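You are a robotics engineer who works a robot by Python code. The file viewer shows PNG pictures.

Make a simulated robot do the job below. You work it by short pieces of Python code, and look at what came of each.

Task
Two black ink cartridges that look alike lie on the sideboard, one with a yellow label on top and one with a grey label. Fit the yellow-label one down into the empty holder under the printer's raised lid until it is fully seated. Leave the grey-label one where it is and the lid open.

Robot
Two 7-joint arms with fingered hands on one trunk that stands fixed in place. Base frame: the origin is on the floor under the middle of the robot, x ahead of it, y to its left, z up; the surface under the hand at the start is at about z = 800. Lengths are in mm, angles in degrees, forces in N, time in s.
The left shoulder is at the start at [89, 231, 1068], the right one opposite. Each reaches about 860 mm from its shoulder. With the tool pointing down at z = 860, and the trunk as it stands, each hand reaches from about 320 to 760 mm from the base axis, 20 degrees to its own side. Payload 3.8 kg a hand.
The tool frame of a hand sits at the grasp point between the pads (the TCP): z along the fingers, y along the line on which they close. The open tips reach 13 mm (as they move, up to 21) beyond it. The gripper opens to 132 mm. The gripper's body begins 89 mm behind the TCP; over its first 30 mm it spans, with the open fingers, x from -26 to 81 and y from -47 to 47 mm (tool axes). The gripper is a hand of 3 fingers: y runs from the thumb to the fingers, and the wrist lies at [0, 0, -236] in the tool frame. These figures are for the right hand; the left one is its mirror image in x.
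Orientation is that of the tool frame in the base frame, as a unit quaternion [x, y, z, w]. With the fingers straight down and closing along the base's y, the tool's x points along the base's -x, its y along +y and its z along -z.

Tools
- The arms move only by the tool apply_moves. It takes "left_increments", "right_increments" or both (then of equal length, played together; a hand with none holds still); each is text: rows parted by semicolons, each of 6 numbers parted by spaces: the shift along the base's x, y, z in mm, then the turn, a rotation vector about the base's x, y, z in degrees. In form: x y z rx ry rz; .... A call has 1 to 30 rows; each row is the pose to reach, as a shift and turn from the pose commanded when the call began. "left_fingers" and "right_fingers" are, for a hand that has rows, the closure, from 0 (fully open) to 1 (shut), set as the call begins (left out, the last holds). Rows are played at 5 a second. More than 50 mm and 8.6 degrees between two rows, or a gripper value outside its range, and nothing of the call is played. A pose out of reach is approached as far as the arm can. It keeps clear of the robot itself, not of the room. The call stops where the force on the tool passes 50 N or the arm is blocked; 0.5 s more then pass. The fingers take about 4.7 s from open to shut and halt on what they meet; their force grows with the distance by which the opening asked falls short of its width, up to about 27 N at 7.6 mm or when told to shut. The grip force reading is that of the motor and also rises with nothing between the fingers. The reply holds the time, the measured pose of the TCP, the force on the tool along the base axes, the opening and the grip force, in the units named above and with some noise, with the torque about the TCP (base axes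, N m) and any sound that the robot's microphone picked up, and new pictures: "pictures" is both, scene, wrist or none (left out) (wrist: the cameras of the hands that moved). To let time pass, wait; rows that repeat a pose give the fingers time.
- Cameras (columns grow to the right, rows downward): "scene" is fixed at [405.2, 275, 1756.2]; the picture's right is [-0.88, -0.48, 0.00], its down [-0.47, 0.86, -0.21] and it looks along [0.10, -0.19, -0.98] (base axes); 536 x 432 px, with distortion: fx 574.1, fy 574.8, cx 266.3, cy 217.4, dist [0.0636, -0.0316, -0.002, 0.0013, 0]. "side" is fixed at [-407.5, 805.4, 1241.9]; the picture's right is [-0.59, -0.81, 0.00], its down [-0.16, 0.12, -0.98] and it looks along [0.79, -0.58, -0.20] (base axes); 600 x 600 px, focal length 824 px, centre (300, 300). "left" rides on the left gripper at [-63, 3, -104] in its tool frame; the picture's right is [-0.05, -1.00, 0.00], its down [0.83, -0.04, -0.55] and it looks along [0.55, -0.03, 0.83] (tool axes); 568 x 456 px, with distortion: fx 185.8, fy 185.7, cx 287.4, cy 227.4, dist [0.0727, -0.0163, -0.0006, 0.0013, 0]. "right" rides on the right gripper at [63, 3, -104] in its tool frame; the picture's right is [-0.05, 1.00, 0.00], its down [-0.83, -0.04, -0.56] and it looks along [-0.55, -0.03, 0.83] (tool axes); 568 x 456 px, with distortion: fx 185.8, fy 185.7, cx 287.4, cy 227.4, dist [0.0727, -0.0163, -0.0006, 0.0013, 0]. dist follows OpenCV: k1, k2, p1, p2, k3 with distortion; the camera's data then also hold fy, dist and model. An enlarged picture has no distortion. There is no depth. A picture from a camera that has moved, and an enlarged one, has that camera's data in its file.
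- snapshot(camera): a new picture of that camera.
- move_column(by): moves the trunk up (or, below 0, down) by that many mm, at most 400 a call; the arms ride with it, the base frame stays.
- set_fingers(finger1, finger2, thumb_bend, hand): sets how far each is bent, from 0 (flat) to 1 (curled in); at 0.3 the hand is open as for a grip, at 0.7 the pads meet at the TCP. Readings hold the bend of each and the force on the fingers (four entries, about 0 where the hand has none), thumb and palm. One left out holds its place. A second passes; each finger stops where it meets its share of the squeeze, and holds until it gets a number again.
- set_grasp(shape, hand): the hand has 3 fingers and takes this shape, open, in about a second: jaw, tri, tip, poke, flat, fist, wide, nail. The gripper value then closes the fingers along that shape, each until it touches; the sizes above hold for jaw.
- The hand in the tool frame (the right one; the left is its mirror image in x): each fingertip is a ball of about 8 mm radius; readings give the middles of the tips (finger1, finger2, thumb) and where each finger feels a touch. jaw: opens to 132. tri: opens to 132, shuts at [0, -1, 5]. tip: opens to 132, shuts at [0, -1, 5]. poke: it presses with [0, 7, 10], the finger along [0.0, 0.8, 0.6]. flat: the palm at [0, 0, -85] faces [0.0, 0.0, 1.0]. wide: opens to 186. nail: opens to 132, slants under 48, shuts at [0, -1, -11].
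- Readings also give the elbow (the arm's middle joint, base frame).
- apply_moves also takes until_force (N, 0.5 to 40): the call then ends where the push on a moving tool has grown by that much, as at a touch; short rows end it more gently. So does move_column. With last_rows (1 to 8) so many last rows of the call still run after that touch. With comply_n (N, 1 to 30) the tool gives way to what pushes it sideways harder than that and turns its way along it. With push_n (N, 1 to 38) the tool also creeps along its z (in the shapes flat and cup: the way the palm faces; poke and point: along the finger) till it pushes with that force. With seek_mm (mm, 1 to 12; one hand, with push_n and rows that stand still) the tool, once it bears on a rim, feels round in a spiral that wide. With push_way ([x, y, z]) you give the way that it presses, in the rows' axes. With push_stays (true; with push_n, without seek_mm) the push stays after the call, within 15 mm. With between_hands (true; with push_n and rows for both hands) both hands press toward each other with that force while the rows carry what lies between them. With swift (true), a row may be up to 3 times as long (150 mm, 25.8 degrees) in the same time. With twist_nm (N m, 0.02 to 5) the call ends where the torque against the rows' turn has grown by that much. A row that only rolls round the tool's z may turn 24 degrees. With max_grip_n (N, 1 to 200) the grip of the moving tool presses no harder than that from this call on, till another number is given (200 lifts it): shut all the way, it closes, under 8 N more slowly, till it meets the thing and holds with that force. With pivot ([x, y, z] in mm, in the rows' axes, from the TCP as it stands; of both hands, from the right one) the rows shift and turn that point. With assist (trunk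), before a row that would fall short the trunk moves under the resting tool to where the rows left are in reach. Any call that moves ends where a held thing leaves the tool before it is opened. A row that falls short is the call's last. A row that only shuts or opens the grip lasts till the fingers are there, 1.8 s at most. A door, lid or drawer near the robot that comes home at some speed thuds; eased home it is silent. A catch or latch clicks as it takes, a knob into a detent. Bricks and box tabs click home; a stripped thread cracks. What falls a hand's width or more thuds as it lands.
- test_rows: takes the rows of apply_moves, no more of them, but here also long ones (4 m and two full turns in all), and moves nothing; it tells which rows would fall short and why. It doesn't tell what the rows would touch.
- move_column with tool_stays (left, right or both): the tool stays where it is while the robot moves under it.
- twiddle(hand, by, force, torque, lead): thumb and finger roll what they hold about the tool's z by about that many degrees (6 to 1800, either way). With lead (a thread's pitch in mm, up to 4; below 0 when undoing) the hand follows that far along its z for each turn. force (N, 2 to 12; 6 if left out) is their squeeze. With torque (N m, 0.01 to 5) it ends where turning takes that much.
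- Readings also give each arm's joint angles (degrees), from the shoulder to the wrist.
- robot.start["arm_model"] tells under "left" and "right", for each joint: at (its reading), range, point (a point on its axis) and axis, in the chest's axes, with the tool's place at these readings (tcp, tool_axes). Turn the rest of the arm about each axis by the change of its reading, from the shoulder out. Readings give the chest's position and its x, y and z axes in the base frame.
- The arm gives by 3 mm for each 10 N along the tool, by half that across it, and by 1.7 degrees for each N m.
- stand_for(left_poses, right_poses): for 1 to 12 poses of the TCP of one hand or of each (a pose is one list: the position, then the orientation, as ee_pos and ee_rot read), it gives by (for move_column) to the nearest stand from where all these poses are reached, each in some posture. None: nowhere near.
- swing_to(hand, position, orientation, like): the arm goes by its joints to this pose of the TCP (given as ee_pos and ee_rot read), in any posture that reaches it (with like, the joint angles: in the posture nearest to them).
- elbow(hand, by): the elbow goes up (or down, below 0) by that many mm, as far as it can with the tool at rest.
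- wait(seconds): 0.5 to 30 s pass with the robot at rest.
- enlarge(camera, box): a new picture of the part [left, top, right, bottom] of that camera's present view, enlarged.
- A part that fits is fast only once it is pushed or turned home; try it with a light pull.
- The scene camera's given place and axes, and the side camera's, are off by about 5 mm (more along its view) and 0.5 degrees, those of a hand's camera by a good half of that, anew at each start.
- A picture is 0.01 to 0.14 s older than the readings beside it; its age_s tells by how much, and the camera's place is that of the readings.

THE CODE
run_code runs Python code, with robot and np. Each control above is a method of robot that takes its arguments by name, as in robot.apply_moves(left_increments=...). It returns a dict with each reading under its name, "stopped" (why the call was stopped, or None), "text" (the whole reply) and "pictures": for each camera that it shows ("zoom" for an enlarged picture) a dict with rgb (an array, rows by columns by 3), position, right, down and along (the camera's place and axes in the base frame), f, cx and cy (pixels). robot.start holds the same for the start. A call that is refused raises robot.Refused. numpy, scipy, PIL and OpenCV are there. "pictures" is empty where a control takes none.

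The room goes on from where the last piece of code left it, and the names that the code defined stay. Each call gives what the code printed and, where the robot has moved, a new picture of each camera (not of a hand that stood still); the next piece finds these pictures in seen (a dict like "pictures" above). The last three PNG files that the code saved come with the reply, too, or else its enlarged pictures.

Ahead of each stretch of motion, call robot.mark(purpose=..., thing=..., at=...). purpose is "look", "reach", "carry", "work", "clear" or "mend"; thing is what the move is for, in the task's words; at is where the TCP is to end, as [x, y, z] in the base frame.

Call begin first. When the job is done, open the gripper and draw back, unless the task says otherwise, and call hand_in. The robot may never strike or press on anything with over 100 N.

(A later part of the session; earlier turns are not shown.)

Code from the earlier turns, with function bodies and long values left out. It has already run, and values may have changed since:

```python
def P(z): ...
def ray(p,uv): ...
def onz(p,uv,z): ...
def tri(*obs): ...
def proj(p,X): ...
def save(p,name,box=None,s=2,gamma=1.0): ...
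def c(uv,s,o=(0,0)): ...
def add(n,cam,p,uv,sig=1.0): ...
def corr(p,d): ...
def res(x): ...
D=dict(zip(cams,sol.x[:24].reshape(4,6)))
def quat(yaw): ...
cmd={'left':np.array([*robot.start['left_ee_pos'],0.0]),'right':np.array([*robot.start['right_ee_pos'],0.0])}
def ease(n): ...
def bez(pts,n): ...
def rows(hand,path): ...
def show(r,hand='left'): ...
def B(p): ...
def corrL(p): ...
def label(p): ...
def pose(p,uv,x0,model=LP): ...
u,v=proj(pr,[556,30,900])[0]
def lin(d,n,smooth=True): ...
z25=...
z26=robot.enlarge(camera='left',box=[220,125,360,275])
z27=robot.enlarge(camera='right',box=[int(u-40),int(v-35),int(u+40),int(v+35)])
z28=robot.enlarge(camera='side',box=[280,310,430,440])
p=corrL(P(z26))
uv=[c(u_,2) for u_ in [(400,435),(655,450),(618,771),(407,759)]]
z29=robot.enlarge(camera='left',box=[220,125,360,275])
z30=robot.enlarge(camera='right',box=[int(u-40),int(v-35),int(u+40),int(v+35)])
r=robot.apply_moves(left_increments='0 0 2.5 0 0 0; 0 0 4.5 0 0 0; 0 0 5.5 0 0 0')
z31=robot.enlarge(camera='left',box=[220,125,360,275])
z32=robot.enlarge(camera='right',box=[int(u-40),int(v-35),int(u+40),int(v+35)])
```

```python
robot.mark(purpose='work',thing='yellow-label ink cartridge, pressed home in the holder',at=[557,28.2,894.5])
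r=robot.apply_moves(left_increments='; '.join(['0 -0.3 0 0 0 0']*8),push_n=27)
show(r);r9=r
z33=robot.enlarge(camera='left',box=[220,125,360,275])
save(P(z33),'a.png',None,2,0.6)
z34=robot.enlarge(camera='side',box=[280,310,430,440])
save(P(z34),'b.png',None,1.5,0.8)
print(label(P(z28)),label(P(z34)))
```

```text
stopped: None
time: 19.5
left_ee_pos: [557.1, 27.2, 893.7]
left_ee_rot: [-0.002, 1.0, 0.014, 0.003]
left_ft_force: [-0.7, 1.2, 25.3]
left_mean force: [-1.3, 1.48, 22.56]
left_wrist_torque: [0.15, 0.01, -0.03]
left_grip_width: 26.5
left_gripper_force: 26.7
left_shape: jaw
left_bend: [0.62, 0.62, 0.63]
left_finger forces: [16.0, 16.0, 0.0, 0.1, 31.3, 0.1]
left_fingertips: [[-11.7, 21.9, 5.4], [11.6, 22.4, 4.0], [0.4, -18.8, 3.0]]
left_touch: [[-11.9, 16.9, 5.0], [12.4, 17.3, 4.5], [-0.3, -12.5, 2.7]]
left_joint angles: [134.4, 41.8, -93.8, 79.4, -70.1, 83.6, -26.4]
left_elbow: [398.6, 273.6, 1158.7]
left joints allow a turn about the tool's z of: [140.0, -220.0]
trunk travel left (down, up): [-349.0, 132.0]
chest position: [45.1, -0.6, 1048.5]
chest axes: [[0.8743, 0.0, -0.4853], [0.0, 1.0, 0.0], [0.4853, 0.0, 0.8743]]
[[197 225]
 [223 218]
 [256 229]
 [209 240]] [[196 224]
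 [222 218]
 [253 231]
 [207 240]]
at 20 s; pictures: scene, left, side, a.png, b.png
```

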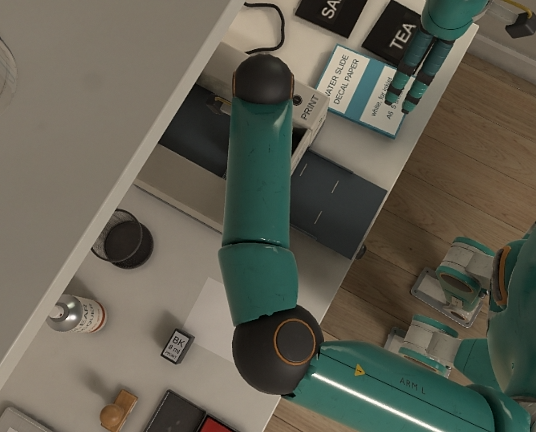

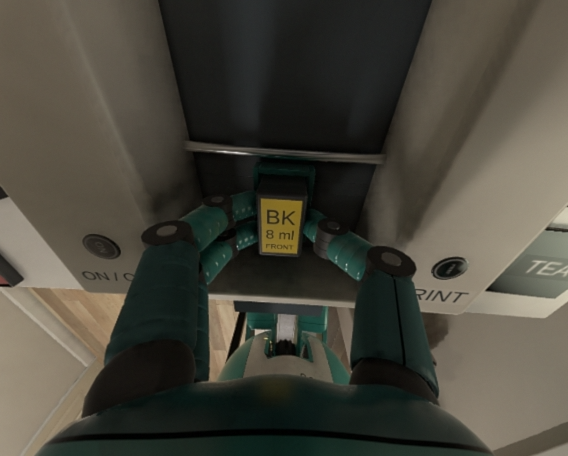

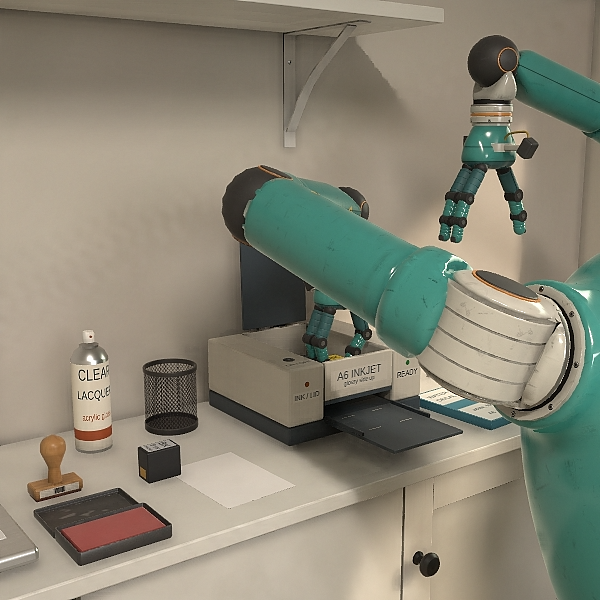

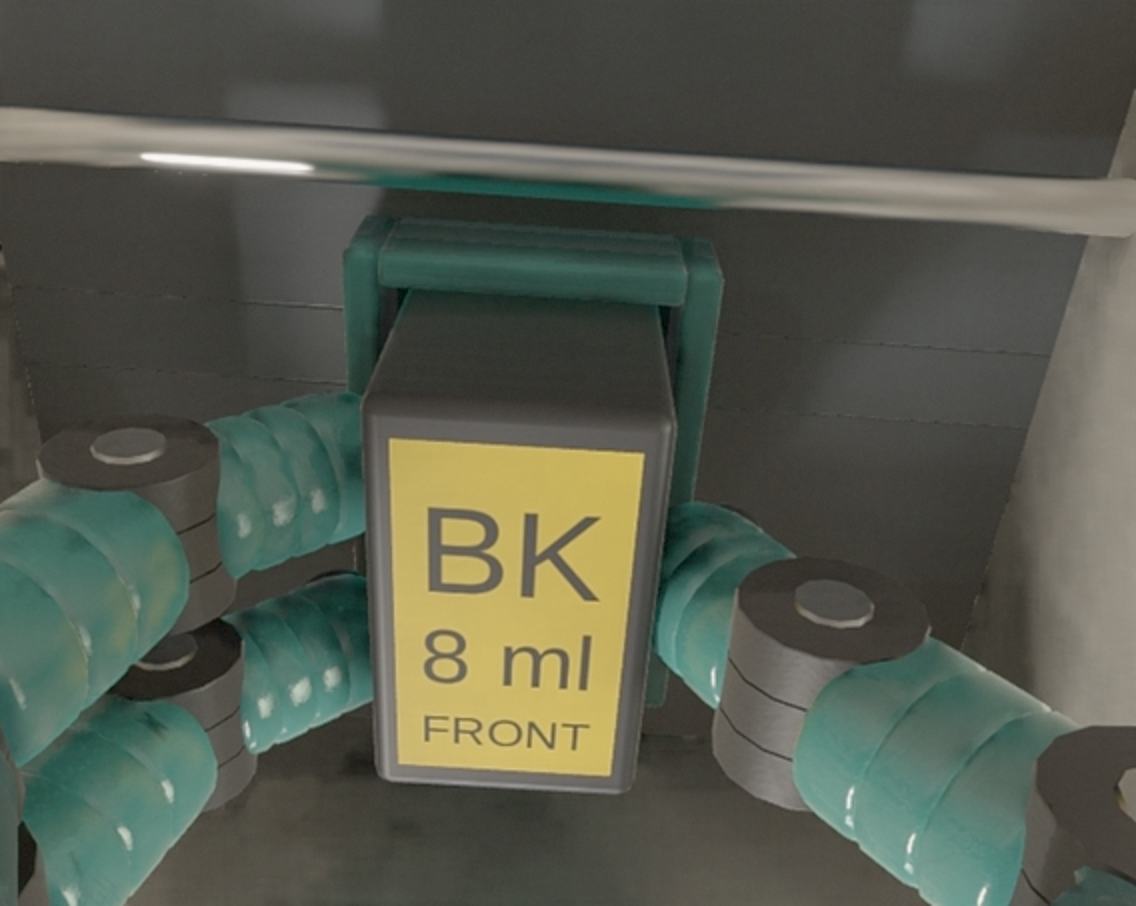

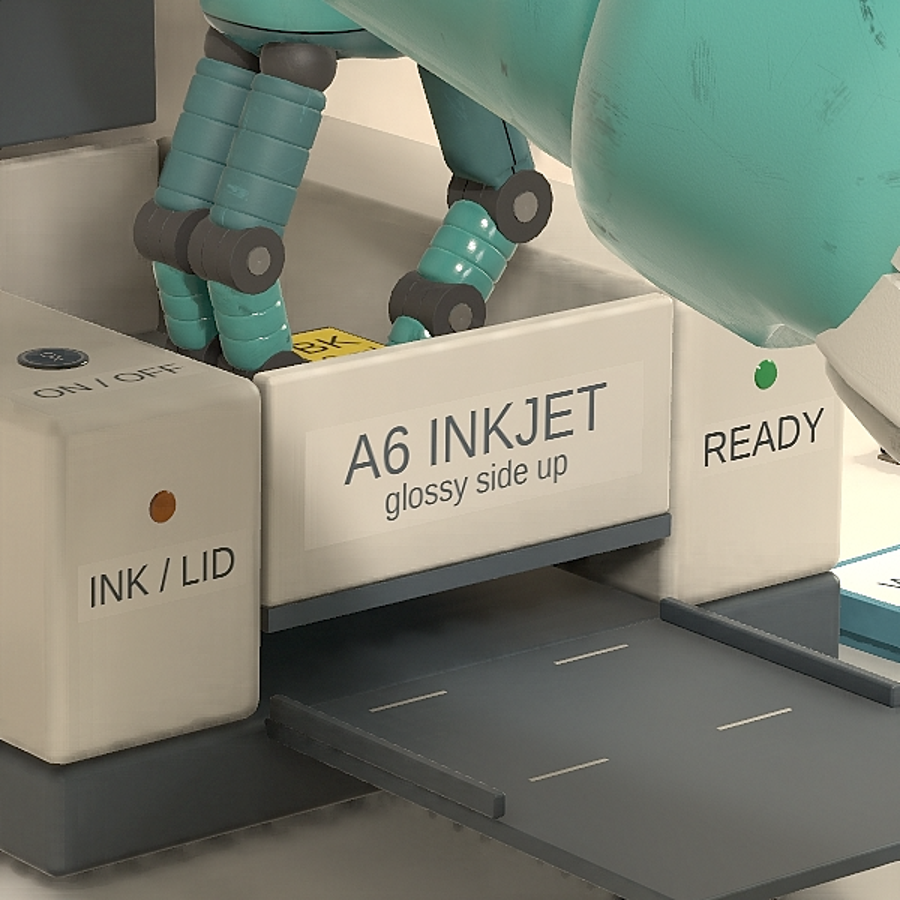

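```python
robot.mark(purpose='clear',thing='yellow-label ink cartridge',at=[557,28,895])
r=robot.apply_moves(left_increments=lin([0,0,13.5,0,0,0],3))
print(r['left_ee_pos'],r['left_ft_force'],r['stopped'])
if r['left_ft_force'][2]<6:
    r=robot.apply_moves(left_increments='0 0 0 0 0 0',left_fingers=0.65)
    show(r)
    if r['stopped'] is None and r['left_grip_width']>38:
        cmd['left']=np.array([*r['left_ee_pos'],0.0]);s=cmd['left']
        end=np.array([450,200,1040,0.0])
        path=bez([s,s+[0,0,90,0],s+[-15,15,145,0],end],12)
        t=robot.test_rows(left_increments=rows('left',path))['text'];print(path,t)
        if t.startswith('every row'):
            robot.mark(purpose='clear',thing='yellow-label ink cartridge',at=list(end[:3]))
            r=robot.apply_moves(left_increments=rows('left',path));cmd['left']=end
            show(r)
z35=robot.enlarge(camera='scene',box=[220,110,310,200])
save(P(z35),'a.png',None,2,0.6)
z36=robot.enlarge(camera='right',box=[int(u-40),int(v-35),int(u+40),int(v+35)])
save(P(z36),'b.png',None,2,0.6)
```

```text
[558.2, 27.9, 893.8] [-0.5, -0.9, 2.8] None
stopped: None
time: 22.1
left_ee_pos: [558.2, 27.9, 893.9]
left_ee_rot: [-0.003, 1.0, 0.016, -0.001]
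left_ft_force: [-0.7, 0.0, 0.0]
left_mean force: [-0.29, 0.11, 0.27]
left_wrist_torque: [-0.02, -0.02, -0.02]
left_grip_width: 46.1
left_gripper_force: 0.0
left_shape: jaw
left_bend: [0.56, 0.56, 0.56]
left_finger forces: [0.1, 0.0, 0.1, 0.0, 0.1, 0.1]
left_fingertips: [[-12.2, 30.9, 4.9], [12.0, 31.0, 4.7], [0.4, -31.5, 3.6]]
left_joint angles: [134.5, 41.7, -93.6, 78.9, -69.7, 84.3, -26.8]
left_elbow: [400.5, 271.4, 1160.7]
left joints allow a turn about the tool's z of: [140.0, -220.0]
trunk travel left (down, up): [-349.0, 133.0]
chest position: [46.3, -0.5, 1048.2]
chest axes: [[0.8734, 0.0, -0.487], [0.0, 1.0, 0.0], [0.487, 0.0, 0.8734]]
[[ 558.18   27.92  899.17    0.  ]
 [ 557.93   28.2   913.32    0.  ]
 [ 556.86   29.48  933.45    0.  ]
 [ 554.07   33.14  956.51    0.  ]
 [ 548.47   41.03  979.6     0.  ]
 [ 539.05   55.04 1000.29    0.  ]
 [ 525.34   76.27 1016.88    0.  ]
 [ 507.82  104.25 1028.61    0.  ]
 [ 488.2   136.28 1035.61    0.  ]
 [ 469.45  167.38 1038.88    0.  ]
 [ 455.41  190.89 1039.87    0.  ]
 [ 450.    200.   1040.      0.  ]] every row is in reach
left fingertips at the last pose, as now bent (base frame): [[461.0, 232.0, 1035.0], [437.0, 232.0, 1035.0], [449.0, 169.0, 1034.0]]
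stopped: None
time: 25.0
left_ee_pos: [449.1, 199.7, 1039.7]
left_ee_rot: [-0.002, 1.0, 0.015, -0.001]
left_ft_force: [0.5, 0.2, -0.1]
left_wrist_torque: [-0.01, -0.02, 0.02]
left_grip_width: 45.3
left_gripper_force: 0.2
left_shape: jaw
left_bend: [0.56, 0.56, 0.56]
left_finger forces: [0.1, 0.0, 0.1, 0.1, 0.0, 0.0]
left_fingertips: [[-12.2, 30.9, 4.9], [12.0, 31.0, 4.7], [-0.5, -33.7, 4.8]]
left_joint angles: [148.0, 77.5, -88.2, 107.1, -59.7, 99.9, -28.0]
left_elbow: [287.8, 436.3, 1217.5]
left joints allow a turn about the tool's z of: [150.0, -200.0]
trunk travel left (down, up): [-349.0, 133.0]
chest position: [46.7, -0.2, 1047.7]
chest axes: [[0.8728, 0.0, -0.488], [0.0, 1.0, 0.0], [0.488, 0.0, 0.8728]]
at 25 s; pictures: scene, left, side, a.png, b.png
```

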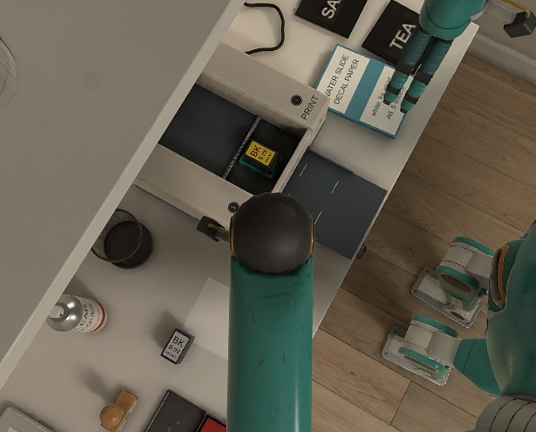

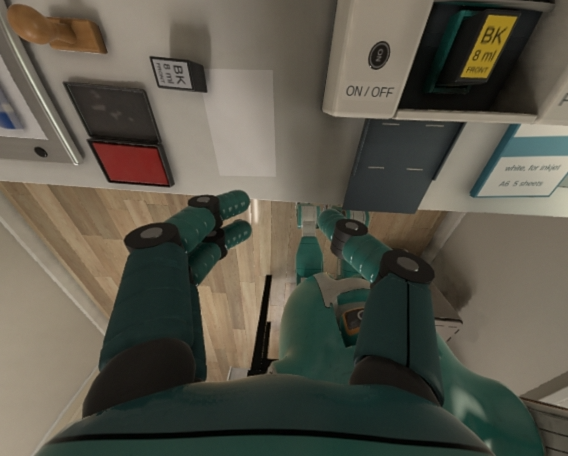

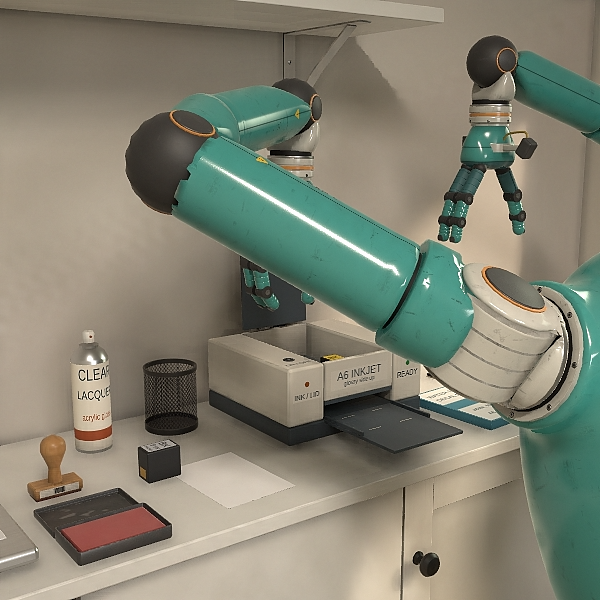

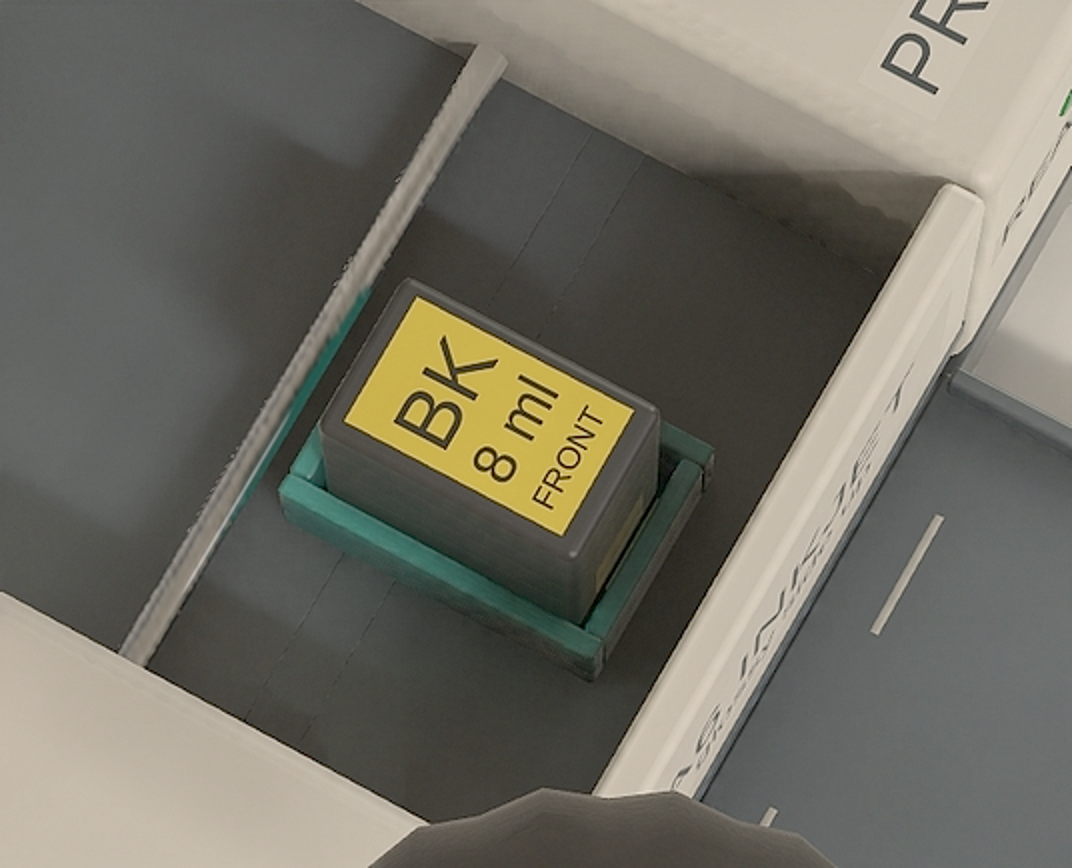

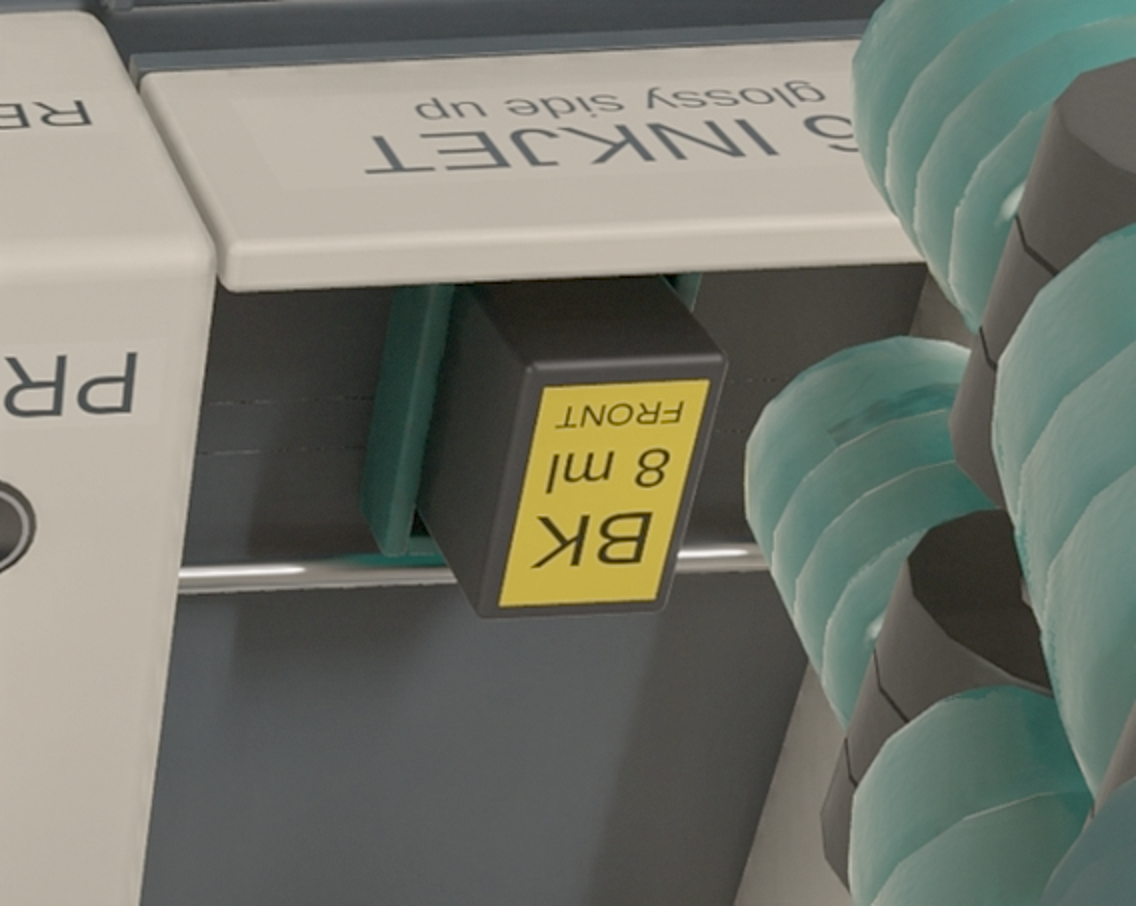

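```python
ps=corr(P(z35),D['scene']);pq=corr(P(z36),D['right'])
z37=robot.enlarge(camera='left',box=[410,0,540,110]);pl=corrL(P(z37))
L=label(P(z37));print(L)
S=[c(w,2) for w in [(344,420),(416,296),(636,411),(563,536)]]
Rr=[c(w,2) for w in [(657,599),(498,607),(544,387),(711,379)]]
for a,b in zip(S,Rr):
    X=onz(ps,a,900.4);w=L[np.argmin(np.linalg.norm(L-proj(pl,X)[0],axis=1))]
    print(tri((ps,a),(pq,b),(pl,w)))
z38=robot.enlarge(camera='scene',box=[105,295,205,375])
```

```text
[[450  73]
 [335 315]
 [233 311]
 [334  67]]
(array([576.5,  43.6, 901. ]), [0.9, 0.4, 0.6])
(array([577. ,  19.3, 900.4]), [0.8, 0.3, 0.6])
(array([536.6,  19. , 900.6]), [0.8, 0.4, 0.7])
(array([536.2,  43.2, 901.2]), [0.6, 0.4, 0.5])
at 25 s; pictures: 071_zoom.png, 072_zoom.png
```

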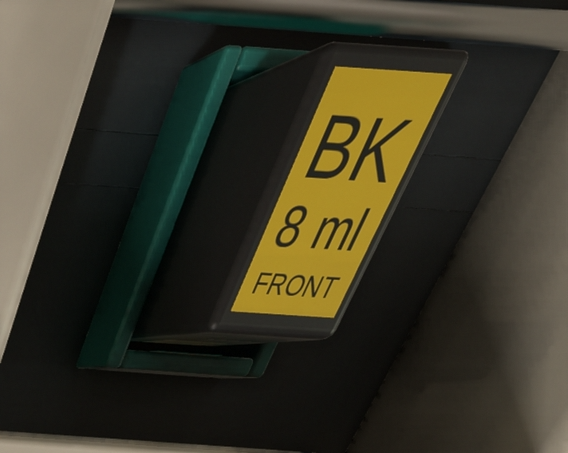

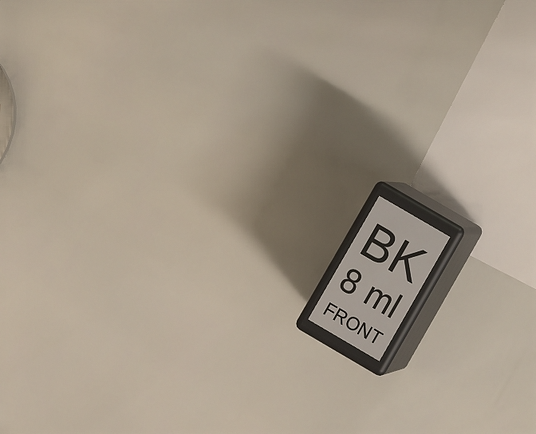

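Request:
hand_in()

```text
Handed in.
```

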